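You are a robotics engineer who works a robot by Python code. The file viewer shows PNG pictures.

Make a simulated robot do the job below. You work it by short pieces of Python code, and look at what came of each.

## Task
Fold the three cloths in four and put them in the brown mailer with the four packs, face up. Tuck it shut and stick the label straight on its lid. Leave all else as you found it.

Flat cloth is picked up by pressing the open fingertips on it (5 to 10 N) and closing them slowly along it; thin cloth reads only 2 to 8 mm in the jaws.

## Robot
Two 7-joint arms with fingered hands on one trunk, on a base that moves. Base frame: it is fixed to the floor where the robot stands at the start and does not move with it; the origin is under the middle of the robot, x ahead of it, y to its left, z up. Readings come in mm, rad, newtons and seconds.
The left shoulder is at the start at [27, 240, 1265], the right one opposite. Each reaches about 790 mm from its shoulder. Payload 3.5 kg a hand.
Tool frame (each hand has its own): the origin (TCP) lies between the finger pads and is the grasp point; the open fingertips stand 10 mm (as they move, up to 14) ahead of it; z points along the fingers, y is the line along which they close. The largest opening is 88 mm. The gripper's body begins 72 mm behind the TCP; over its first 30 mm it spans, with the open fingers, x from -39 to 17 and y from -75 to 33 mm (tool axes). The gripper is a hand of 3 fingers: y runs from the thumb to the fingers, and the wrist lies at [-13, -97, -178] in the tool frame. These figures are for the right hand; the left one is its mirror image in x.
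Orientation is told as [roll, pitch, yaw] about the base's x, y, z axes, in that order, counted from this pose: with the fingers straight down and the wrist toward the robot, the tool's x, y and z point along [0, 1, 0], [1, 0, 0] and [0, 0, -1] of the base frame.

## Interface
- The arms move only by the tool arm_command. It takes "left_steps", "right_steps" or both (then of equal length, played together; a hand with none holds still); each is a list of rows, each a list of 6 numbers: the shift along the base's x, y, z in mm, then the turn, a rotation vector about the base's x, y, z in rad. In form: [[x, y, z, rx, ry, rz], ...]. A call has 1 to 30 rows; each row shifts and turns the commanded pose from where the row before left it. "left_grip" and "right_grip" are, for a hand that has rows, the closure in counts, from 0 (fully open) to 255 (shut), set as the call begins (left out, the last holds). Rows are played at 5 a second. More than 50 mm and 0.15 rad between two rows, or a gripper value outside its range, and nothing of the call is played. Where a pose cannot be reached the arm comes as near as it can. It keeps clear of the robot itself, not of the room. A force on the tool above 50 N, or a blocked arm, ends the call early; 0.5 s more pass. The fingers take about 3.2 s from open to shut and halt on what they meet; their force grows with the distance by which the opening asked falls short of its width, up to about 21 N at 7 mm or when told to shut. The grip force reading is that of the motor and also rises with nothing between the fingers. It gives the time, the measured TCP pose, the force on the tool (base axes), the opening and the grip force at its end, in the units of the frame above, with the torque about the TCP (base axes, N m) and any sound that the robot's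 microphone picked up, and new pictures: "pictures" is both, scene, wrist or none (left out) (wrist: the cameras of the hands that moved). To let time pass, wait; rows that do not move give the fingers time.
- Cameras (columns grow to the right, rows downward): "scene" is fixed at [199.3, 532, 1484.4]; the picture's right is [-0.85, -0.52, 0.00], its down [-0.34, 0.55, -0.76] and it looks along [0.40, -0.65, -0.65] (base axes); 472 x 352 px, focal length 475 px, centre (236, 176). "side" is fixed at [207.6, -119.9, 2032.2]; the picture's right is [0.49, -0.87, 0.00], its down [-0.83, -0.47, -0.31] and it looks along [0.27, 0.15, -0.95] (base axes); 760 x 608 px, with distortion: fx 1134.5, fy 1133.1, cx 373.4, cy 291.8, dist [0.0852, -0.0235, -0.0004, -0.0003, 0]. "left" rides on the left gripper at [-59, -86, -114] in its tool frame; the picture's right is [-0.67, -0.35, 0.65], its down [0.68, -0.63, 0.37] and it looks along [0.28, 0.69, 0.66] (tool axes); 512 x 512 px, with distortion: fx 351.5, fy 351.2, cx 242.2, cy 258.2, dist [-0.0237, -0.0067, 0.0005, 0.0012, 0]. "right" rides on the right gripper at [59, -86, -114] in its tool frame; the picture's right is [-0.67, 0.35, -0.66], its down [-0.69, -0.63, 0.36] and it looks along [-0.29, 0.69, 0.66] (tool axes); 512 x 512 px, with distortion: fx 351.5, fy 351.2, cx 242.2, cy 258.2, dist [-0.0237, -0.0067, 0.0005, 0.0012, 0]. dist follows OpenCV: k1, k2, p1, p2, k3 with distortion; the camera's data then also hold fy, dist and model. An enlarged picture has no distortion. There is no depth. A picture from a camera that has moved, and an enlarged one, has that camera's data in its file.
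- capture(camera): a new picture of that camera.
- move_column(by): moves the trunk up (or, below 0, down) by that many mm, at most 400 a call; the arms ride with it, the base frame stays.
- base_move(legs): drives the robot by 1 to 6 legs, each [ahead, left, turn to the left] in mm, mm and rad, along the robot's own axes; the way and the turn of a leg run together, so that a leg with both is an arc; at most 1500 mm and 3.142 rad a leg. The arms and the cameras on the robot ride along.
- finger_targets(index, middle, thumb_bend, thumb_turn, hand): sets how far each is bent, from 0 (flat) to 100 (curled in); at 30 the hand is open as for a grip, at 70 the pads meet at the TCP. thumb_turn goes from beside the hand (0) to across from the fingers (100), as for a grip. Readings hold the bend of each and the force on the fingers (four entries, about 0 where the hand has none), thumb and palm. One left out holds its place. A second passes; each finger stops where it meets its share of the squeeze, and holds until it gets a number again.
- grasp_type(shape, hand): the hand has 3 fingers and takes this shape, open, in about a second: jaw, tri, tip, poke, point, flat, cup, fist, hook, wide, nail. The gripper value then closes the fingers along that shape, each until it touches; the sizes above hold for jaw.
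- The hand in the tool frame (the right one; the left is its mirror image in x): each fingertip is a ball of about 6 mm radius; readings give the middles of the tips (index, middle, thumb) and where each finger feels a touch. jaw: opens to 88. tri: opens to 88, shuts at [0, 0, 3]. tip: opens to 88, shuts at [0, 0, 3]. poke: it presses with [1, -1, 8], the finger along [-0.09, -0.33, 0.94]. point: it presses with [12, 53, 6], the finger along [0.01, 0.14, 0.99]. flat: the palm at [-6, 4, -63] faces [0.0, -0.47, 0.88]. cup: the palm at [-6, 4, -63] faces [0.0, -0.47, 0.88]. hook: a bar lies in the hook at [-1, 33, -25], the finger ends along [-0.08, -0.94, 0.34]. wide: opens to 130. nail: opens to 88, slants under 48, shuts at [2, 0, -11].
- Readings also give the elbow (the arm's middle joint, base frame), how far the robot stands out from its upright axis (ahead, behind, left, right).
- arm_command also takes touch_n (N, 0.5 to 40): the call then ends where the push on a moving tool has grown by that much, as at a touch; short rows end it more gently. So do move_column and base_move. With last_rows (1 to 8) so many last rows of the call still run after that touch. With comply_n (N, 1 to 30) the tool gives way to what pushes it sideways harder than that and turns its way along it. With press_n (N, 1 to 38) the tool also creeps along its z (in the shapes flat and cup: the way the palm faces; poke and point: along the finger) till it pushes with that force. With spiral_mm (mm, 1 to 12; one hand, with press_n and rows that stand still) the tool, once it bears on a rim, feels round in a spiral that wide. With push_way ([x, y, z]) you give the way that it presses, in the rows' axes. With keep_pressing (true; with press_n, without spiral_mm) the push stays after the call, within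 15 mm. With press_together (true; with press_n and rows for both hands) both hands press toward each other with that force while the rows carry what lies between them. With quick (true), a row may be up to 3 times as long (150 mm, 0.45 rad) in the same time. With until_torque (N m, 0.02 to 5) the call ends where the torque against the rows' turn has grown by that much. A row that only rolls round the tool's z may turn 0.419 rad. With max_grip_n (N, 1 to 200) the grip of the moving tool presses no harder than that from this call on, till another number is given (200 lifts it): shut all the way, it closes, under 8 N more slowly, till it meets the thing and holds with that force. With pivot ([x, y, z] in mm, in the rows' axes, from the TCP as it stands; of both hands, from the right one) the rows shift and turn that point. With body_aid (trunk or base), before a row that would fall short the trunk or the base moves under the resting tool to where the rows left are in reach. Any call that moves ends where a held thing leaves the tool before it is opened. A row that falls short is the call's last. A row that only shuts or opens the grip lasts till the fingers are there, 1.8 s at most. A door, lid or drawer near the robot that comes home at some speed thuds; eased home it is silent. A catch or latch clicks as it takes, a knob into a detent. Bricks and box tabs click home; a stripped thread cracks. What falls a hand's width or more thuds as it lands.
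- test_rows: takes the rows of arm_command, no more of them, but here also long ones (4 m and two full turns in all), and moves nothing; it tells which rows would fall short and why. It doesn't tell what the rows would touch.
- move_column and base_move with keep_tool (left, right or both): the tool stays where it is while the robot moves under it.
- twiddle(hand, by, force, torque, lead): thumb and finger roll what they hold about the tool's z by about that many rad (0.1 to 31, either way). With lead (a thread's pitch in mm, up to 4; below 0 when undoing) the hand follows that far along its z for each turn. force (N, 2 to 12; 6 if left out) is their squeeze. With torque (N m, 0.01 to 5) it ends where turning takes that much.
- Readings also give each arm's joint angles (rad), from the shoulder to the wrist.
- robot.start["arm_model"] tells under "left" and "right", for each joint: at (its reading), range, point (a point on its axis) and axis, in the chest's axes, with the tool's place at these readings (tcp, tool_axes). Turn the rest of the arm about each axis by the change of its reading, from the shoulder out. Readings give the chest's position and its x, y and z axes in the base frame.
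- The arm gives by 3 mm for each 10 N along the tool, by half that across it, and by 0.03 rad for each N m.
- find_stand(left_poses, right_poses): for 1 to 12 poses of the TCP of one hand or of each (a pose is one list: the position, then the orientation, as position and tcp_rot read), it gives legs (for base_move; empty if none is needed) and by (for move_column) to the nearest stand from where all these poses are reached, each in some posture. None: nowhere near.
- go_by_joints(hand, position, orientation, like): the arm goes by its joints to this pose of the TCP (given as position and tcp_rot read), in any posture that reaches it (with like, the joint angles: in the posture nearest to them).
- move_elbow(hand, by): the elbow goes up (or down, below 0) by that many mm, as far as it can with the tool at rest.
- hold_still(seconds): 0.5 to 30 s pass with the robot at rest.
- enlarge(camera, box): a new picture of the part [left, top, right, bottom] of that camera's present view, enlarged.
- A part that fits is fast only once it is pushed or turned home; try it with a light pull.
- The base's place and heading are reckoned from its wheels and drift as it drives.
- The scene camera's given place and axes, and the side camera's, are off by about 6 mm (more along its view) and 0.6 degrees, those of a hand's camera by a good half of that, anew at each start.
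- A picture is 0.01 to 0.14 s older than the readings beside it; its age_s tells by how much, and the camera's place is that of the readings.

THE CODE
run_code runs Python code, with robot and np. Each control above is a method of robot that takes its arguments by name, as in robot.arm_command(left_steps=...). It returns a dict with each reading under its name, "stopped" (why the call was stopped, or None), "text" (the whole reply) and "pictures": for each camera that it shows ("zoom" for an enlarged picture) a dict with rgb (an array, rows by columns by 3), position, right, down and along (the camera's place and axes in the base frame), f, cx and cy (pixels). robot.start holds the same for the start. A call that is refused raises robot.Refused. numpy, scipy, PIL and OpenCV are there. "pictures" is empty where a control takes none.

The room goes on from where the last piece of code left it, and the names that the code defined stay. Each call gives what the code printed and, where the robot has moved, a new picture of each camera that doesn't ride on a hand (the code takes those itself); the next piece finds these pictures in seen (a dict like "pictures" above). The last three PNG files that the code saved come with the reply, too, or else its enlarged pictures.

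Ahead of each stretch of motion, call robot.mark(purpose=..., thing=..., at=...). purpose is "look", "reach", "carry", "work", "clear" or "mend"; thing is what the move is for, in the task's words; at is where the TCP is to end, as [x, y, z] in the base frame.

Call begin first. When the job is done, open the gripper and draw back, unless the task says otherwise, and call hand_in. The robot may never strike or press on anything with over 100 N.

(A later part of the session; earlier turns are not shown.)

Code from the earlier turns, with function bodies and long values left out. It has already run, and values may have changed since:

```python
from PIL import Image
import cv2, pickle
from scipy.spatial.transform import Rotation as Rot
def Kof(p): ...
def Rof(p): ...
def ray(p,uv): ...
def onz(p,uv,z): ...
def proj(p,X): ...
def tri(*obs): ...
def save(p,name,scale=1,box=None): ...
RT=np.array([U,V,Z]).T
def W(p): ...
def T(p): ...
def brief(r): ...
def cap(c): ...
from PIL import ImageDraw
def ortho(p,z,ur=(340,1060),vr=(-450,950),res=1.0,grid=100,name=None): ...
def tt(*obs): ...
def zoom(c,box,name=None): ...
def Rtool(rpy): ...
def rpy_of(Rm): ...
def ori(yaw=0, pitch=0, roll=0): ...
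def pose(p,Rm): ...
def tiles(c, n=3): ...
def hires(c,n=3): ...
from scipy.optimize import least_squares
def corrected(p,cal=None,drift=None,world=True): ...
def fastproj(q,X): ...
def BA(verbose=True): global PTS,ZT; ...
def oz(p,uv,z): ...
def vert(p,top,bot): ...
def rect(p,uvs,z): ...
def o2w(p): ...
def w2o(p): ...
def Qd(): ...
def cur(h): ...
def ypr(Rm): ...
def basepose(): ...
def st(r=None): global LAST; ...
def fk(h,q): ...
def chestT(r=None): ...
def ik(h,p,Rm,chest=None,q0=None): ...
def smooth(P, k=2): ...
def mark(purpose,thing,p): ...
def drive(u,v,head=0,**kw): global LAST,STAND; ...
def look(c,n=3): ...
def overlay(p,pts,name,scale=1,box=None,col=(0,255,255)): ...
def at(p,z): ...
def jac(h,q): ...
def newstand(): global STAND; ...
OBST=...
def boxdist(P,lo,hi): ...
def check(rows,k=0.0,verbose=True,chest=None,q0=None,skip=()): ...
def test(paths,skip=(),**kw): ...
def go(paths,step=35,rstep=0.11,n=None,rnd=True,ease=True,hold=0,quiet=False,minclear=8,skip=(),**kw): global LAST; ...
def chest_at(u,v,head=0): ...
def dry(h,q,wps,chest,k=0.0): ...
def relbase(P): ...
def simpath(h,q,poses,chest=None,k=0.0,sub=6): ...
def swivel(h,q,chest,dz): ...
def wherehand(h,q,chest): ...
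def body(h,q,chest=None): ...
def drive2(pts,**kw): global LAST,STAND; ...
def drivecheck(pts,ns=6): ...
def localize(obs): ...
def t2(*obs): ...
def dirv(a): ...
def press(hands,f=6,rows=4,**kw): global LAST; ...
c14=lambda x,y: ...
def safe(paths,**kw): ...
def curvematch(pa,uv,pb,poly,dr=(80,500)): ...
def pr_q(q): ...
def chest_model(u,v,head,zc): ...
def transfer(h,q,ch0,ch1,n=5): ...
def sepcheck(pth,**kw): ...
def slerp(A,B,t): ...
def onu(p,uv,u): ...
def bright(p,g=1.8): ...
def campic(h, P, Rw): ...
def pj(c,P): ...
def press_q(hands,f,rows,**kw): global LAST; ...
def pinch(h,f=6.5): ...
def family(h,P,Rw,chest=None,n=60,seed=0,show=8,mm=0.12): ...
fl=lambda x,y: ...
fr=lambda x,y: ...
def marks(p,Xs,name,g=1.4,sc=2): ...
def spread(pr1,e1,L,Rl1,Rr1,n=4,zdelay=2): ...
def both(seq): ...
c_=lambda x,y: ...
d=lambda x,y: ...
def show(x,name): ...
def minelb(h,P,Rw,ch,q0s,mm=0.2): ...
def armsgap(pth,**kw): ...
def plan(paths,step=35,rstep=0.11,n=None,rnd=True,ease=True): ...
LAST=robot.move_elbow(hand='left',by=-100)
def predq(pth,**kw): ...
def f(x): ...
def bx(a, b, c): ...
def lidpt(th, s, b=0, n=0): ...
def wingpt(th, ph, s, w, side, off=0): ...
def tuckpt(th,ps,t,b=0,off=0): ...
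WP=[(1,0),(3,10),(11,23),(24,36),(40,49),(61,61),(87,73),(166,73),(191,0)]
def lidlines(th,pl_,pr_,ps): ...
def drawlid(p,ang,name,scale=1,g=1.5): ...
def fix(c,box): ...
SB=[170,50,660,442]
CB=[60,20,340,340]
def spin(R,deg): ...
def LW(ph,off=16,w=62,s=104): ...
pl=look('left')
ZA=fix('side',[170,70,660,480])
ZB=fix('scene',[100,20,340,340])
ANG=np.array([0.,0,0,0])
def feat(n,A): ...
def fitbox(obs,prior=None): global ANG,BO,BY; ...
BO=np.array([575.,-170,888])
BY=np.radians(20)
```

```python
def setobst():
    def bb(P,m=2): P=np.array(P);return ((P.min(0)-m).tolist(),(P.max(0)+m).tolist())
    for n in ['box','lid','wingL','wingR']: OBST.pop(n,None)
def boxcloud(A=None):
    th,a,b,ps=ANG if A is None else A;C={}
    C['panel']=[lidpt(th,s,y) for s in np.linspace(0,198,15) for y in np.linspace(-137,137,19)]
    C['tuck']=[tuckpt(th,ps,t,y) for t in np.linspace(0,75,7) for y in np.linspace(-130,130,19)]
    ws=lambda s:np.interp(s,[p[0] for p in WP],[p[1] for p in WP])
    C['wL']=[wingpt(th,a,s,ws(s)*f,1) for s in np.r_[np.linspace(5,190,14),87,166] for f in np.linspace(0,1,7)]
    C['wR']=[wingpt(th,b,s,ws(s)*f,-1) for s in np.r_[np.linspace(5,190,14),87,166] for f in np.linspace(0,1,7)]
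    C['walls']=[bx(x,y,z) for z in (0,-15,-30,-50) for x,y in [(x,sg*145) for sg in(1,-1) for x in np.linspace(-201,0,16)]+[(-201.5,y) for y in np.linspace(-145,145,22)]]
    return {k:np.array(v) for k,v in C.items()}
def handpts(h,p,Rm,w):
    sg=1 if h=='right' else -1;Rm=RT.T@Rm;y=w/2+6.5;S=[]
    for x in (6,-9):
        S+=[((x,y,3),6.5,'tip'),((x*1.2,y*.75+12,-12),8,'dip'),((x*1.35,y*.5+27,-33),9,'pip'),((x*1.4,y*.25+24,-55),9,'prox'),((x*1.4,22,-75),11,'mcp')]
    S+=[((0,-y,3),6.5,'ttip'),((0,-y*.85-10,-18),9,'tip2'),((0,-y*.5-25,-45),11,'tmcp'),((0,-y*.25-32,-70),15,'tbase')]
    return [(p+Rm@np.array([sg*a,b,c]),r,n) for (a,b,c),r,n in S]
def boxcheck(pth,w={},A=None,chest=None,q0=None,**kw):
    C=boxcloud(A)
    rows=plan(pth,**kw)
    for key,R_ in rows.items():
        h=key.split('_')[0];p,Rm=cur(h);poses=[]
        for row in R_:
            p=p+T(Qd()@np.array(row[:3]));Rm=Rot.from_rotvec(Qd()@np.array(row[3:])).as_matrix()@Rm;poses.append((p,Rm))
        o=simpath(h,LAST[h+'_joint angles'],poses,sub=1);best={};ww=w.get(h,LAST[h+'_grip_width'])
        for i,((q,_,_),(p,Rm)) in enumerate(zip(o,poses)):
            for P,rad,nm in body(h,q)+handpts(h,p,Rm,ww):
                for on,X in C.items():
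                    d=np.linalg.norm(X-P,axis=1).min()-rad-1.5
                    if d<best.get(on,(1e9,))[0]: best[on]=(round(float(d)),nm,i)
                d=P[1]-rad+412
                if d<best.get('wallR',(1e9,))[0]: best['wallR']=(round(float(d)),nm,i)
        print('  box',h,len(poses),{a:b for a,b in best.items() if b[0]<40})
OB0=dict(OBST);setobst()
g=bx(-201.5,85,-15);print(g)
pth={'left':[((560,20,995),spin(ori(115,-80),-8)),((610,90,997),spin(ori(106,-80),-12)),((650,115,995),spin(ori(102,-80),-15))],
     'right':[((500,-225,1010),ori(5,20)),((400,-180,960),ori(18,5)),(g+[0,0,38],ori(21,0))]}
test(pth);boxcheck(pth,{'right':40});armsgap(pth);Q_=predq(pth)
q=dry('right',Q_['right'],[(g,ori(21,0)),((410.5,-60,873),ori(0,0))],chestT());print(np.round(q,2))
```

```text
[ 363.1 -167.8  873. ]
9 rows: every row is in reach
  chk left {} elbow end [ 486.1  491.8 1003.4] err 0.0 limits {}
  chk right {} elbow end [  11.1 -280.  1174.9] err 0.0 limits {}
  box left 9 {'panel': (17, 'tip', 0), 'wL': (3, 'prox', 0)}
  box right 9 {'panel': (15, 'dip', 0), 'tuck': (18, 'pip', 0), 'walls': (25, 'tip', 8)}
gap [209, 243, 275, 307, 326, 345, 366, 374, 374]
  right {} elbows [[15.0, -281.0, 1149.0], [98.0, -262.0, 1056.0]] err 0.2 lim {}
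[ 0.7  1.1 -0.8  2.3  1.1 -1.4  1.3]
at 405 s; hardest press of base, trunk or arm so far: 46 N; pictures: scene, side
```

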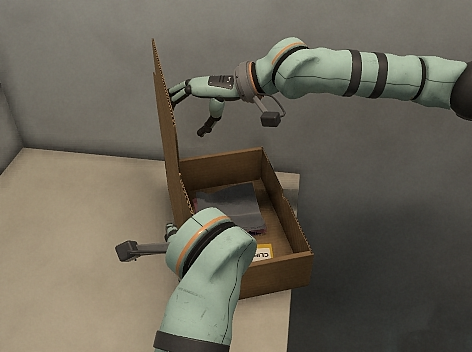

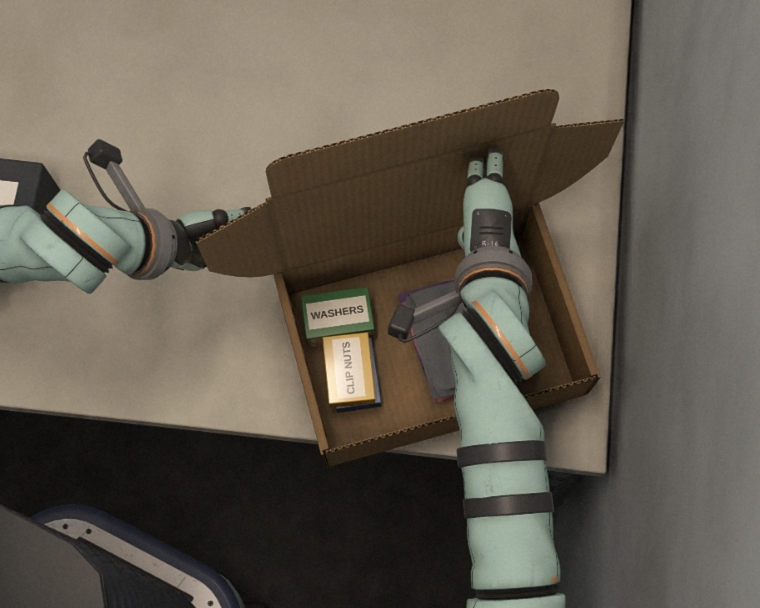

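```python
mark('mend','mailer: draw it back to its place',g)
go(pth,step=30,minclear=25,right_grip=140)
ZA=fix('side',[170,70,660,480]);drawlid(ZA,ANG,'z1.png',1.6)
pr=look('right');drawlid(pr,ANG,'r.png',.67)
```

```text
t 407.0 stopped None base [ 81.9 267.1 -21. ] chest [  94.   261.1 1160.7] bow 7.4 out [610.0, 250.0, 430.0, 600.0] trunk [-237.0, 217.0]
  left [650.1 114.4 994.6] ypr [-201.2  -72.    55.3] F [-0.9  0.9  0. ] w 3.6 gf 0.0 ff [0.1, 0.0, 0.1, 0.0, 0.0, 0.1] elb [ 486.2  494.6 1004. ] q [0.91, 0.6, -0.4, 1.64, 1.75, -1.62, -2.73]
  right [ 362.8 -167.2  911.4] ypr [20.8  0.3 -0.1] F [ 1.1 -1.2 -1.9] w 38.3 gf 0.1 ff [0.1, 0.1, 0.1, 0.0, 0.1, 0.1] elb [   7.3 -276.9 1178. ] q [0.57, 1.65, -0.72, 2.15, 1.68, -0.72, 0.16]
  >> left joints allow a turn about the tool's z of: [5.061, -4.538] | right joints allow a turn about the tool's z of: [1.571, -4.538] | hardest press of base, trunk or arm so far: 46 N | stops so far: 2
at 407 s; hardest press of base, trunk or arm so far: 46 N; pictures: scene, side, z1.png, r.png
```

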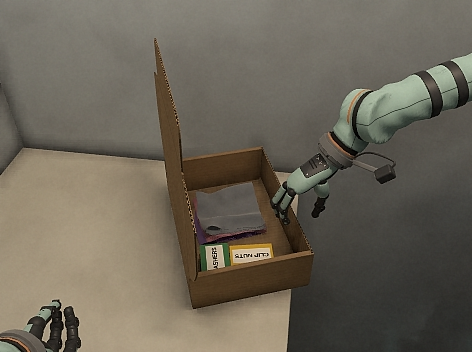

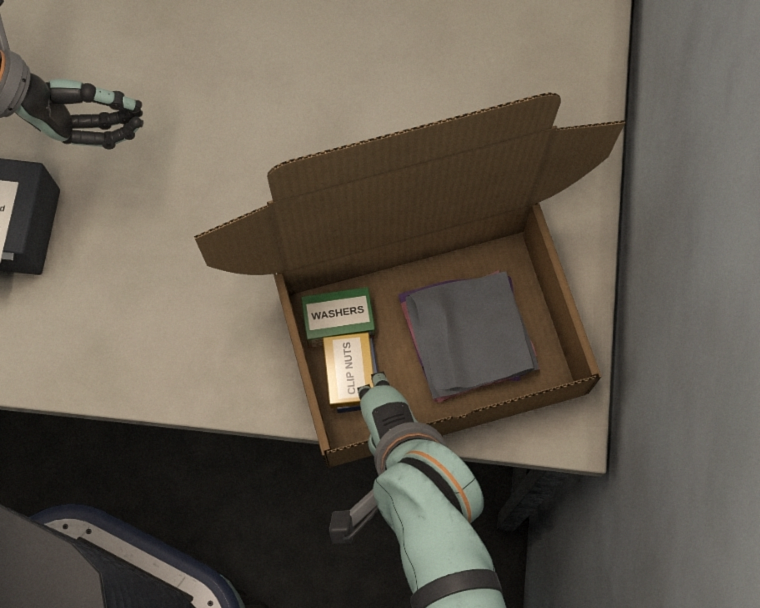

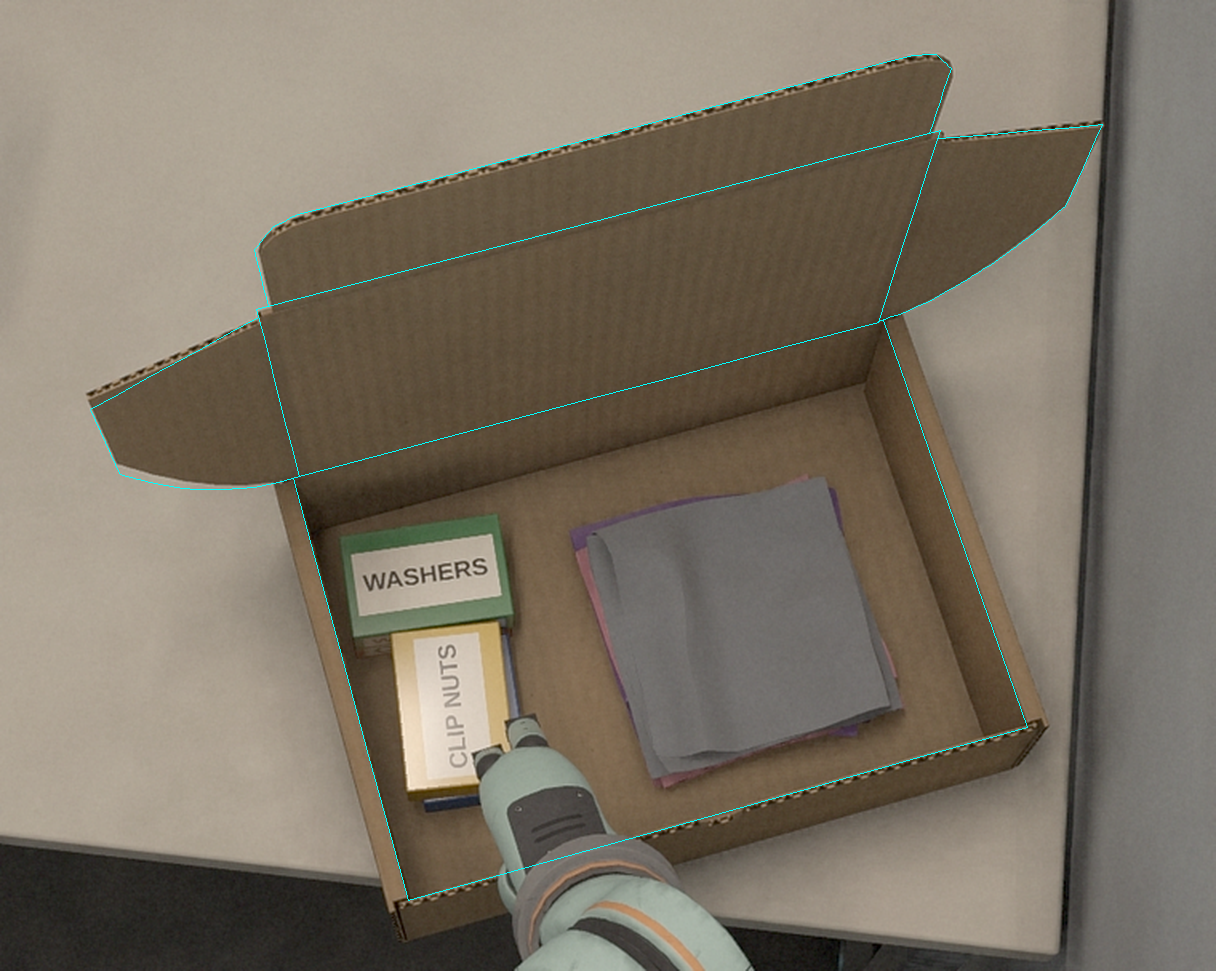

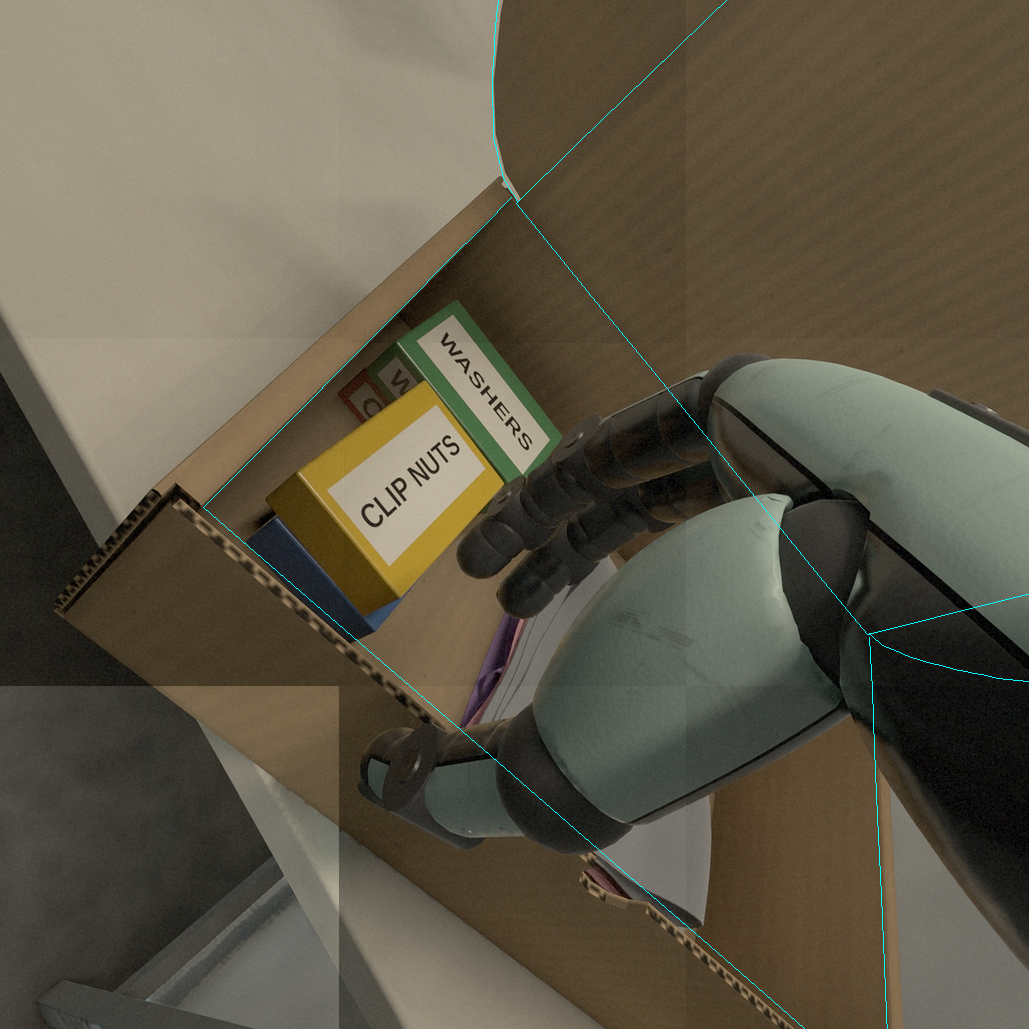

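```python
def boxortho(p,z,name,g=1.6,res=.3):
    a=np.arange(20,-220,-res);b=np.arange(160,-160,-res);BB,AA=np.meshgrid(b,a)
    X=(np.stack([AA,BB,np.full_like(AA,z-888.)],-1).reshape(-1,3)@Rot.from_euler('z',BY).as_matrix().T+BO)@RT.T
    uv=np.array(proj(corrected(p),X)).reshape(AA.shape+(2,)).astype(np.float32)
    I=Image.fromarray(cv2.remap(bright(p,g)['rgb'],uv[...,0],uv[...,1],cv2.INTER_CUBIC));d=ImageDraw.Draw(I,'RGBA')
    for x in range(-220,21,20): d.line([(0,(20-x)/res),(I.width,(20-x)/res)],fill=(0,255,255,60));d.text((1,(20-x)/res),str(x),fill=(255,255,0))
    for y in range(-160,161,20): d.line([((160-y)/res,0),((160-y)/res,I.height)],fill=(0,255,255,60));d.text(((160-y)/res+1,1),str(y),fill=(255,255,0))
    d.rectangle([(160-140.3)/res,20/res,(160+140.3)/res,220/res],outline=(255,0,0,200));I.save(name)
boxortho(fix('side',[250,180,620,476]),850,'o.png')
g=bx(-202,85,-15)
go({'right':[(g,ori(21,0))]},step=14,minclear=25,quiet=True)
LAST=robot.arm_command(right_steps=[[0]*6]*8,right_grip=255,max_grip_n=12);st()
pr=look('right');drawlid(pr,ANG,'r.png',.67)
```

```text
t 411.6 stopped None base [ 81.9 267.1 -21. ] chest [  93.7  260.9 1160.7] bow 7.4 out [610.0, 250.0, 430.0, 600.0] trunk [-237.0, 217.0]
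  left [649.7 115.  995. ] ypr [-201.3  -72.1   55.1] F [-0.6  1.   0.1] w 3.6 gf 0.1 ff [0.0, 0.0, 0.0, 0.0, 0.1, 0.0] elb [ 486.2  494.6 1004. ] q [0.91, 0.6, -0.4, 1.65, 1.75, -1.62, -2.72]
  right [ 362.7 -168.5  872.6] ypr [21.4 -0.2  0.1] F [-0.7 -1.1 -0.3] w 0.0 gf 12.3 ff [5.9, 5.6, 0.0, 0.1, 12.6, 0.0] elb [  13.3 -278.3 1151. ] q [0.53, 1.56, -0.76, 2.1, 1.59, -0.7, 0.13]
  >> right joints allow a turn about the tool's z of: [1.571, -4.363] | hardest press of base, trunk or arm so far: 46 N | stops so far: 2
at 412 s; hardest press of base, trunk or arm so far: 46 N; pictures: scene, side, o.png, r.png
```

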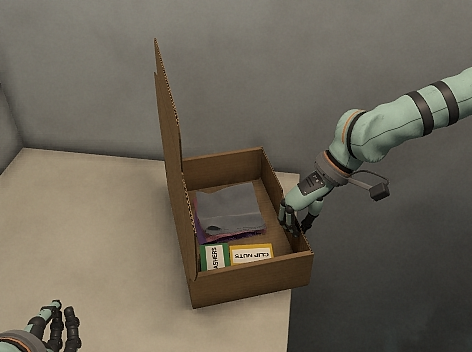

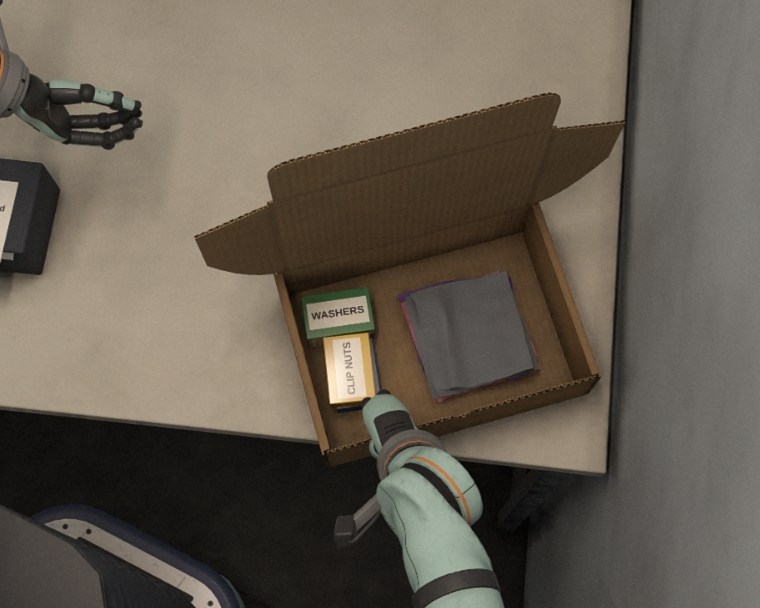

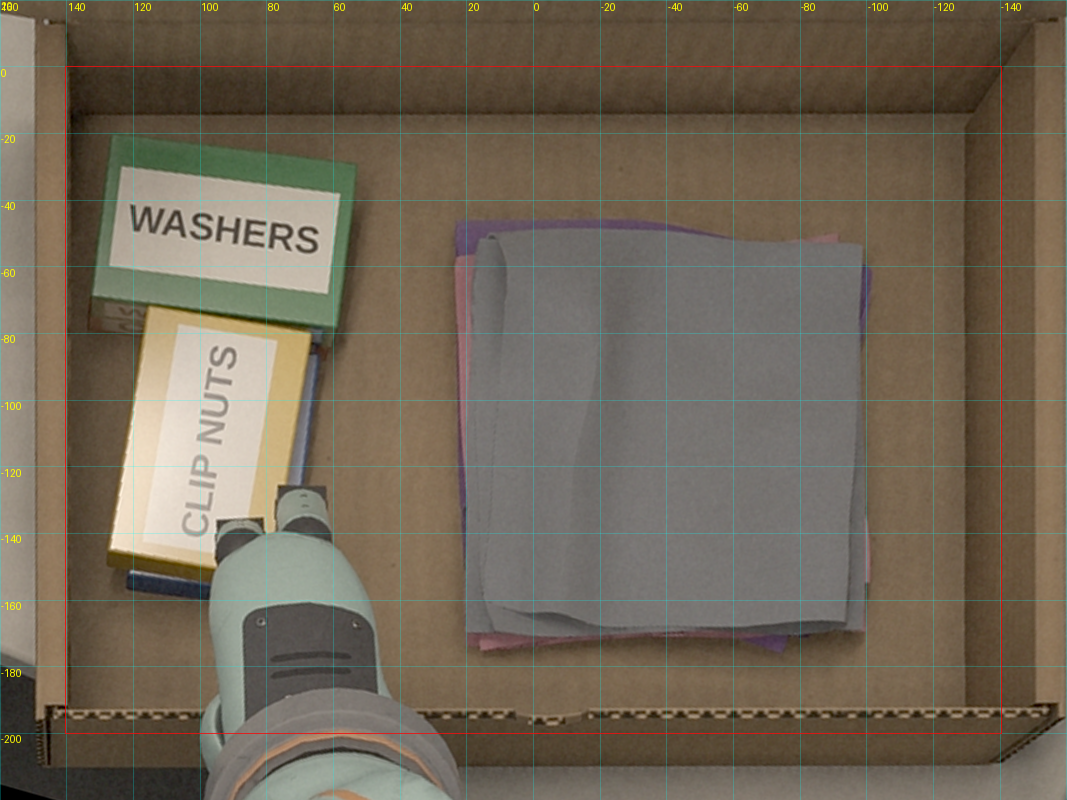

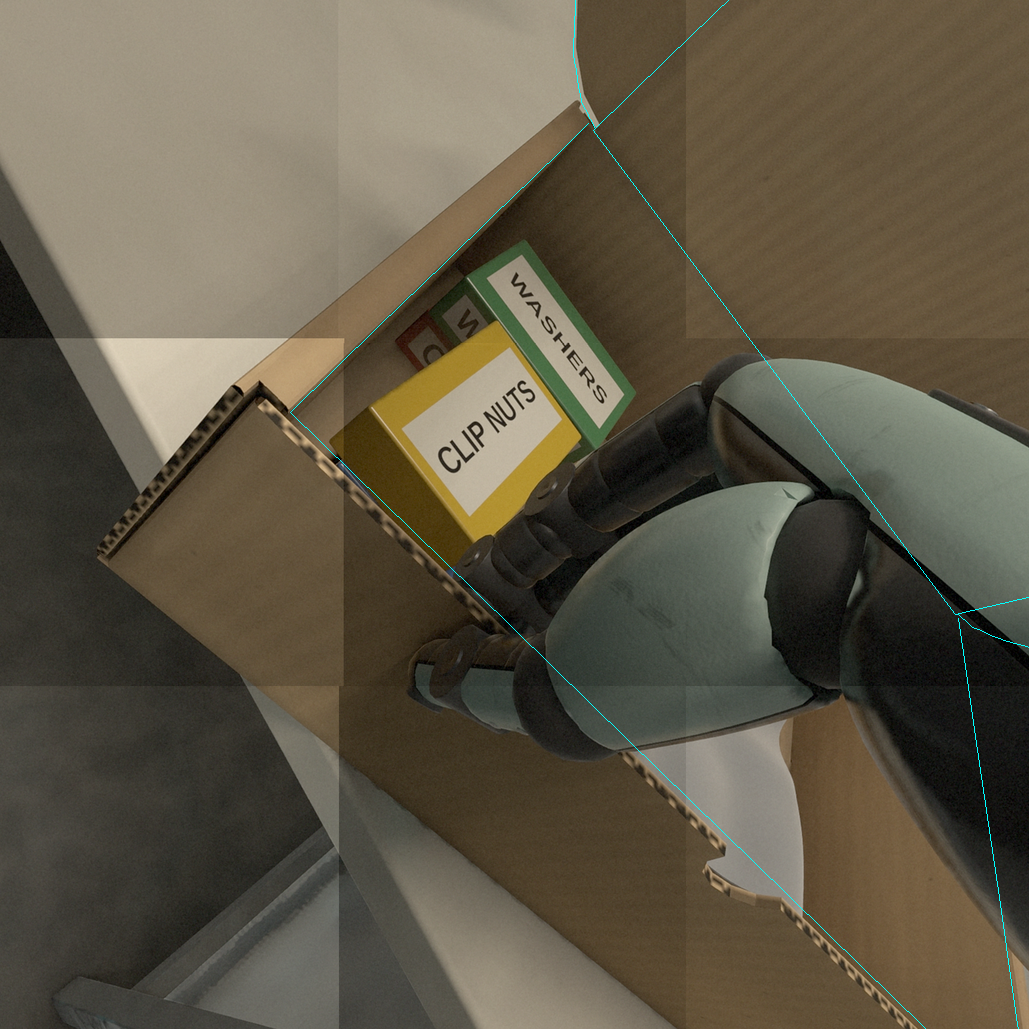

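```python
go({'right':[((380,-120,873),ori(10,0)),((408,-62,873),ori(-2,0))]},step=10,minclear=25)
ZA=fix('side',[150,40,640,450]);save(bright(ZA,1.5),'z1.png',1.6)
pr=look('right');save(bright(pr,1.5),'r.png',.67)
```

```text
t 415.3 stopped None base [ 81.9 267.1 -21. ] chest [  94.5  261.3 1160.7] bow 7.4 out [610.0, 250.0, 440.0, 560.0] trunk [-237.0, 217.0]
  left [650.1 115.6 994.9] ypr [-201.2  -72.    55.2] F [-0.5  1.   0.2] w 3.6 gf 0.1 ff [0.0, 0.0, 0.0, 0.0, 0.1, 0.0] elb [ 486.2  494.6 1004. ] q [0.91, 0.6, -0.4, 1.65, 1.75, -1.62, -2.72]
  right [408.3 -62.3 873.3] ypr [-2.2  0.2  0. ] F [ 0.3 -2.1 -1.5] w 0.0 gf 12.2 ff [6.2, 6.2, 0.0, 0.1, 12.0, 0.0] elb [  91.8 -259.4 1053. ] q [0.67, 1.14, -0.81, 2.31, 1.04, -1.42, 1.35]
  >> right joints allow a turn about the tool's z of: [0.873, -5.061] | hardest press of base, trunk or arm so far: 46 N | stops so far: 2
at 415 s; hardest press of base, trunk or arm so far: 46 N; pictures: scene, side, z1.png, r.png
```

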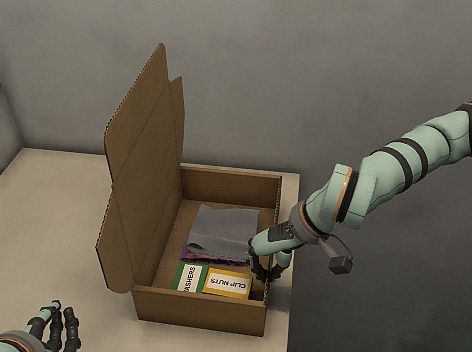

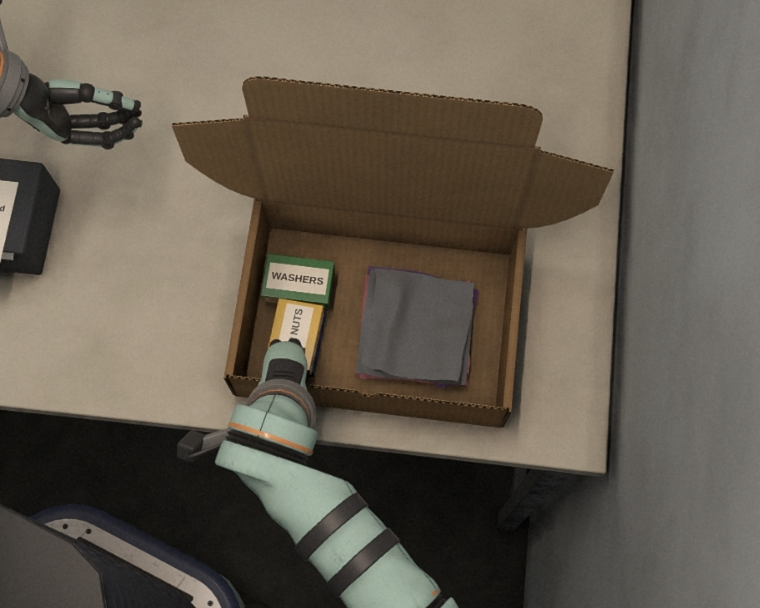

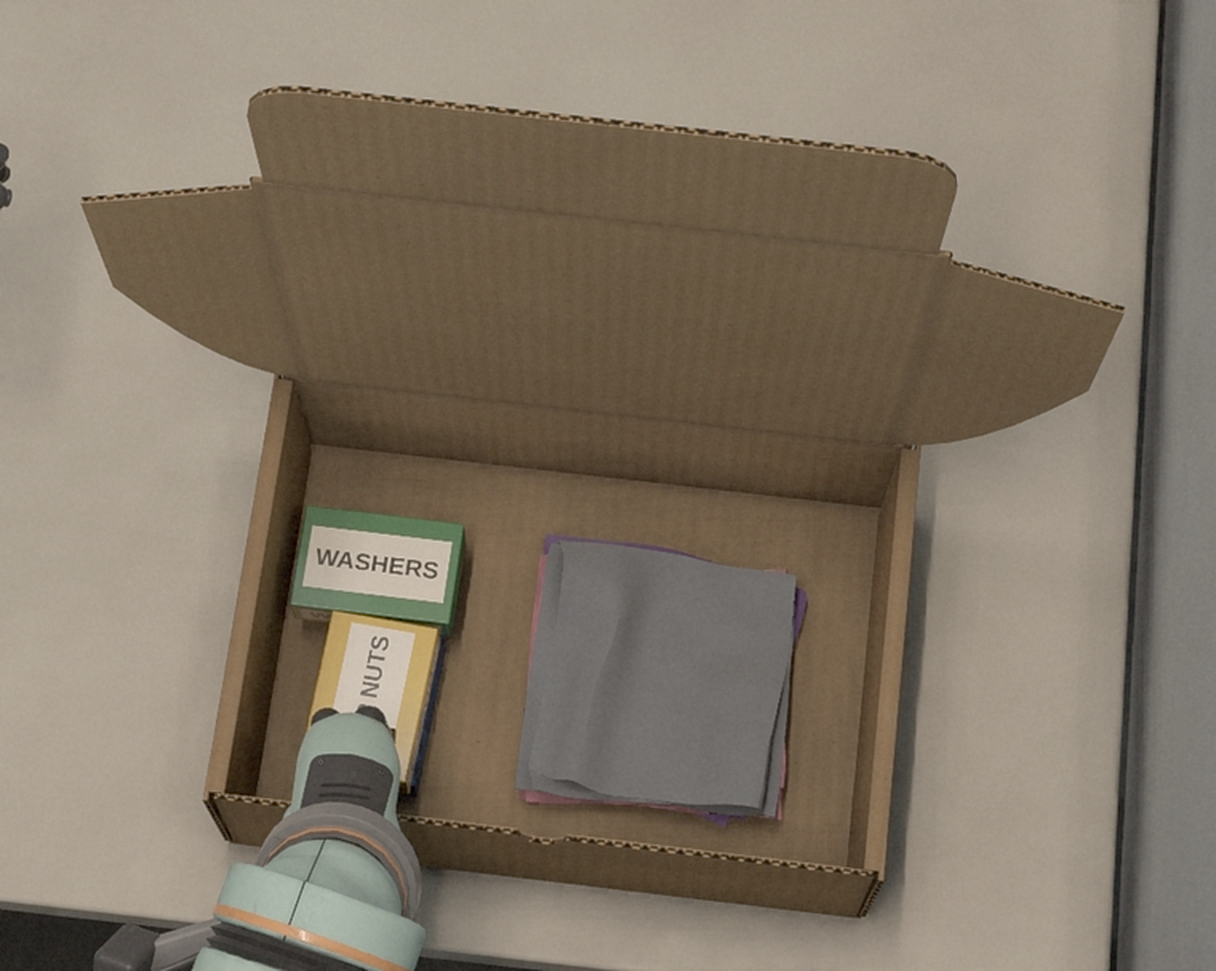

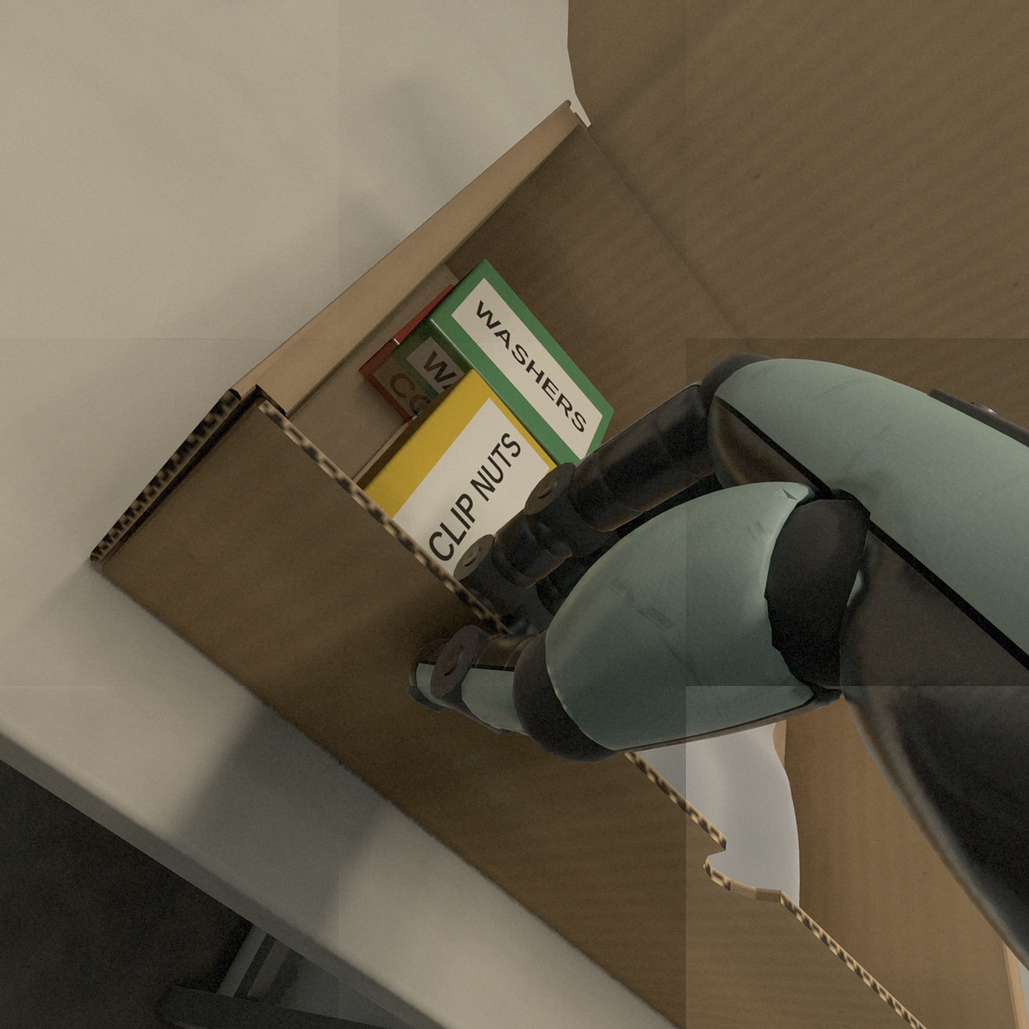

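```python
BO=np.array([607.,-152,888]);BY=np.radians(-2)
fitbox([(ZA,n,np.array(uv)/1.6) for n,uv in dict(iBL=(292,380),iFL=(226,792),iFR=(864,870),iBR=(902,449),cL=(262,181),cR=(941,254),wLt=(82,205),wLb=(113,287),wRt=(1124,315),wRb=(1088,390),tL=(282,93),tR=(912,158),bFL=(230,841),bFR=(862,916)).items()])
boxortho(fix('side',[200,170,560,458]),850,'o.png')
drawlid(pr,ANG,'r.png',.67);drawlid(fix('scene',CB),ANG,'z2.png',2.5)
```

```text
box [ 608.4 -152.7   -1.5] lid,wL,wR,tuck [0.1 2.4 1.2 0.2] res mm [1.1 0.6 0.7 1.2 0.3 0.6 0.8 0.2 0.4 0.5 1.6 1.4 0.9 1. ]
at 415 s; hardest press of base, trunk or arm so far: 46 N; pictures: o.png, r.png, z2.png
```

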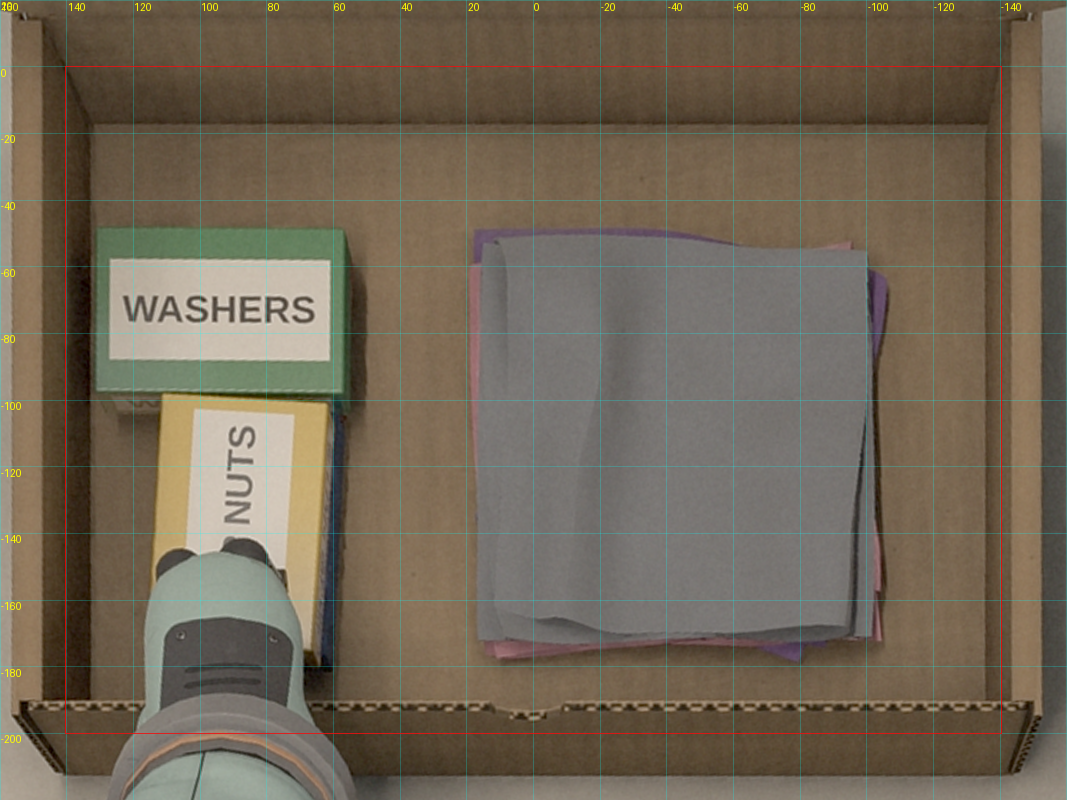

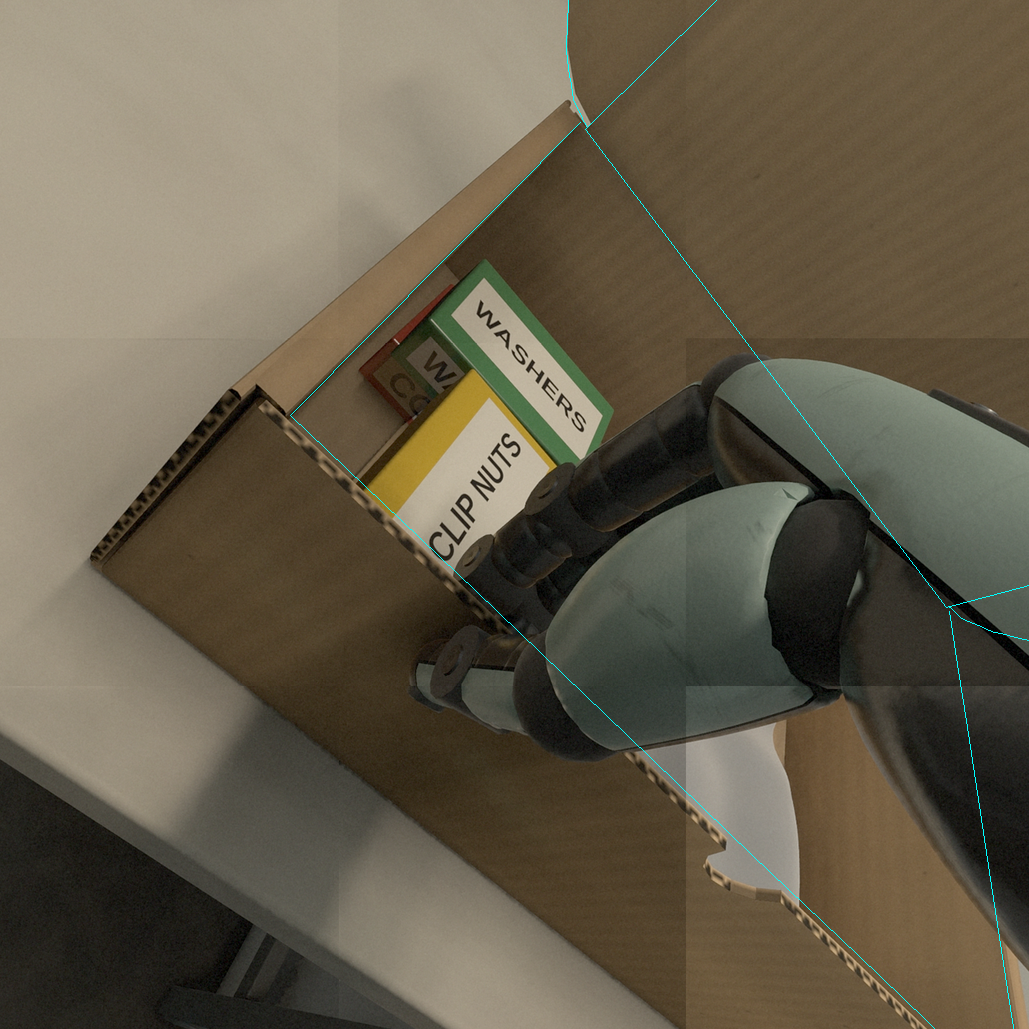

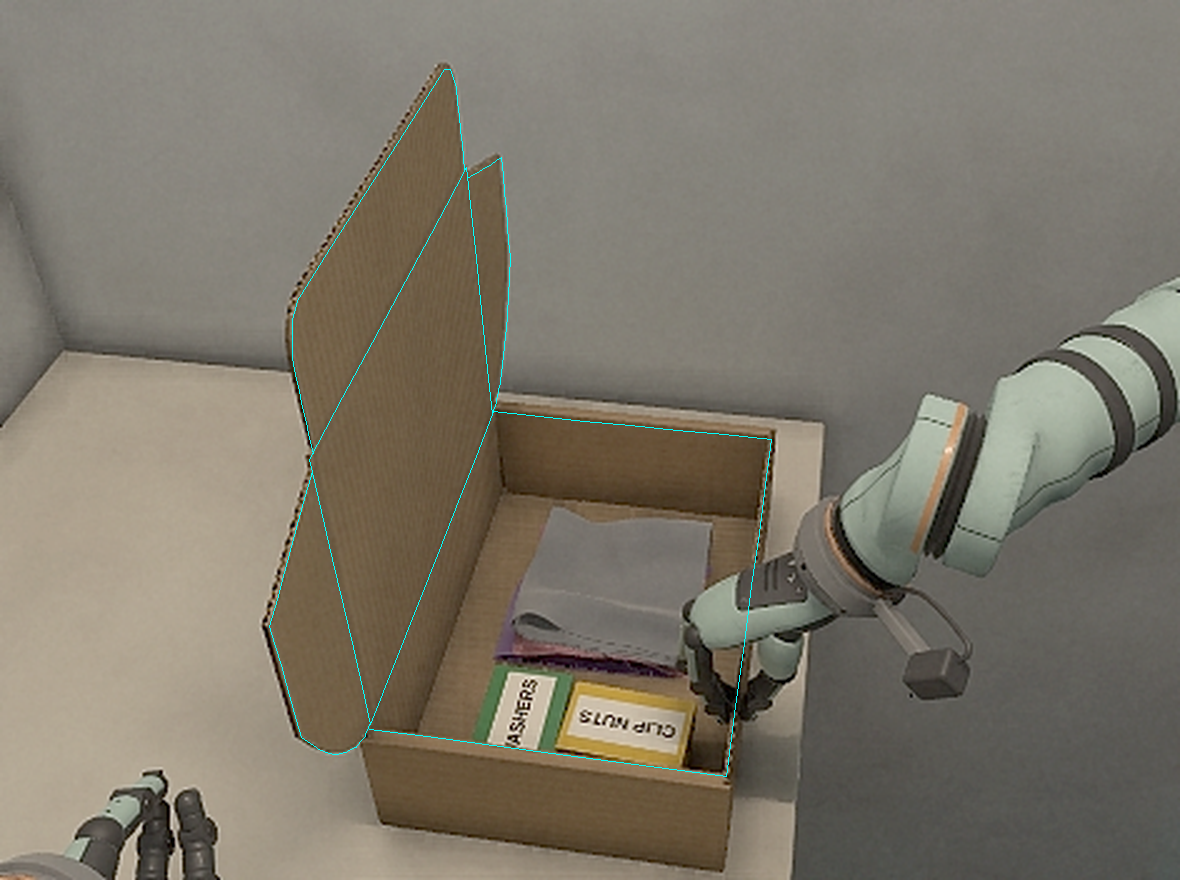

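```python
def LW(ph,off=16,w=62,s=100,th=0): return (wingpt(th,ph,s,w,1,off)+[0,4,0],spin(ori(100+ph*.2,-80),-15+ph*.1))
mark('work','mailer: hold it down',cur('right')[0])
LAST=robot.arm_command(right_steps=[[0]*6]*3,press_n=8,keep_pressing=True);st()
mark('work','mailer: fold the left wing in',LW(105)[0])
go({'left':[(LW(-8)[0]+[2,15,0],LW(-8)[1])]+[LW(ph) for ph in (-6,10,25,40)]},step=14,minclear=15)
ZA=fix('side',[150,40,640,450]);drawlid(ZA,(0,40,0,0),'z1.png',1.4);drawlid(fix('scene',CB),(0,40,0,0),'z2.png',2.5);print(LAST['left_touch'])
```

```text
t 416.3 stopped None base [ 81.9 267.1 -21. ] chest [  93.3  262.  1160.8] bow 7.3 out [610.0, 250.0, 440.0, 550.0] trunk [-237.0, 217.0]
  left [649.6 115.9 994.9] ypr [-201.2  -72.1   55.3] F [-0.5  1.1  0.1] w 3.6 gf 0.1 ff [0.0, 0.0, 0.0, 0.1, 0.0, 0.1] elb [ 486.2  494.6 1004. ] q [0.91, 0.6, -0.4, 1.65, 1.75, -1.62, -2.73]
  right [408.  -62.1 871.1] ypr [-2.2  0.4 -0.1] F [-1.  -2.6  9.8] w 0.0 gf 12.0 ff [7.2, 7.2, 0.0, 0.0, 14.5, 0.0] elb [  90.9 -259.  1051. ] q [0.66, 1.14, -0.81, 2.31, 1.03, -1.41, 1.34]
  >> right joints allow a turn about the tool's z of: [0.873, -5.061] | hardest press of base, trunk or arm so far: 46 N | stops so far: 2
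t 418.8 stopped None base [ 81.9 267.1 -21. ] chest [  94.   261.7 1160.4] bow 7.4 out [560.0, 250.0, 380.0, 550.0] trunk [-237.0, 217.0]
  left [586.8  46.7 988.4] ypr [-202.9  -75.    48.2] F [ 2.9  2.9 -0.5] w 3.6 gf 0.1 ff [0.1, 2.3, 0.0, 0.0, 0.1, 0.0] elb [476.6 448.7 988. ] q [0.93, 0.45, -0.56, 1.8, 1.42, -1.59, -2.41]
  right [408.  -62.  871.4] ypr [-2.2  0.3 -0.1] F [-1.2 -2.   7.6] w 0.0 gf 12.1 ff [6.5, 6.8, 0.0, 0.1, 13.8, 0.0] elb [  90.9 -259.  1051. ] q [0.66, 1.14, -0.81, 2.31, 1.03, -1.41, 1.34]
  >> left joints allow a turn about the tool's z of: [3.84, -4.887] | hardest press of base, trunk or arm so far: 46 N | stops so far: 2
[None, [13.9, 22.9, -6.3], None]
at 419 s; hardest press of base, trunk or arm so far: 46 N; pictures: scene, side, z1.png, z2.png
```

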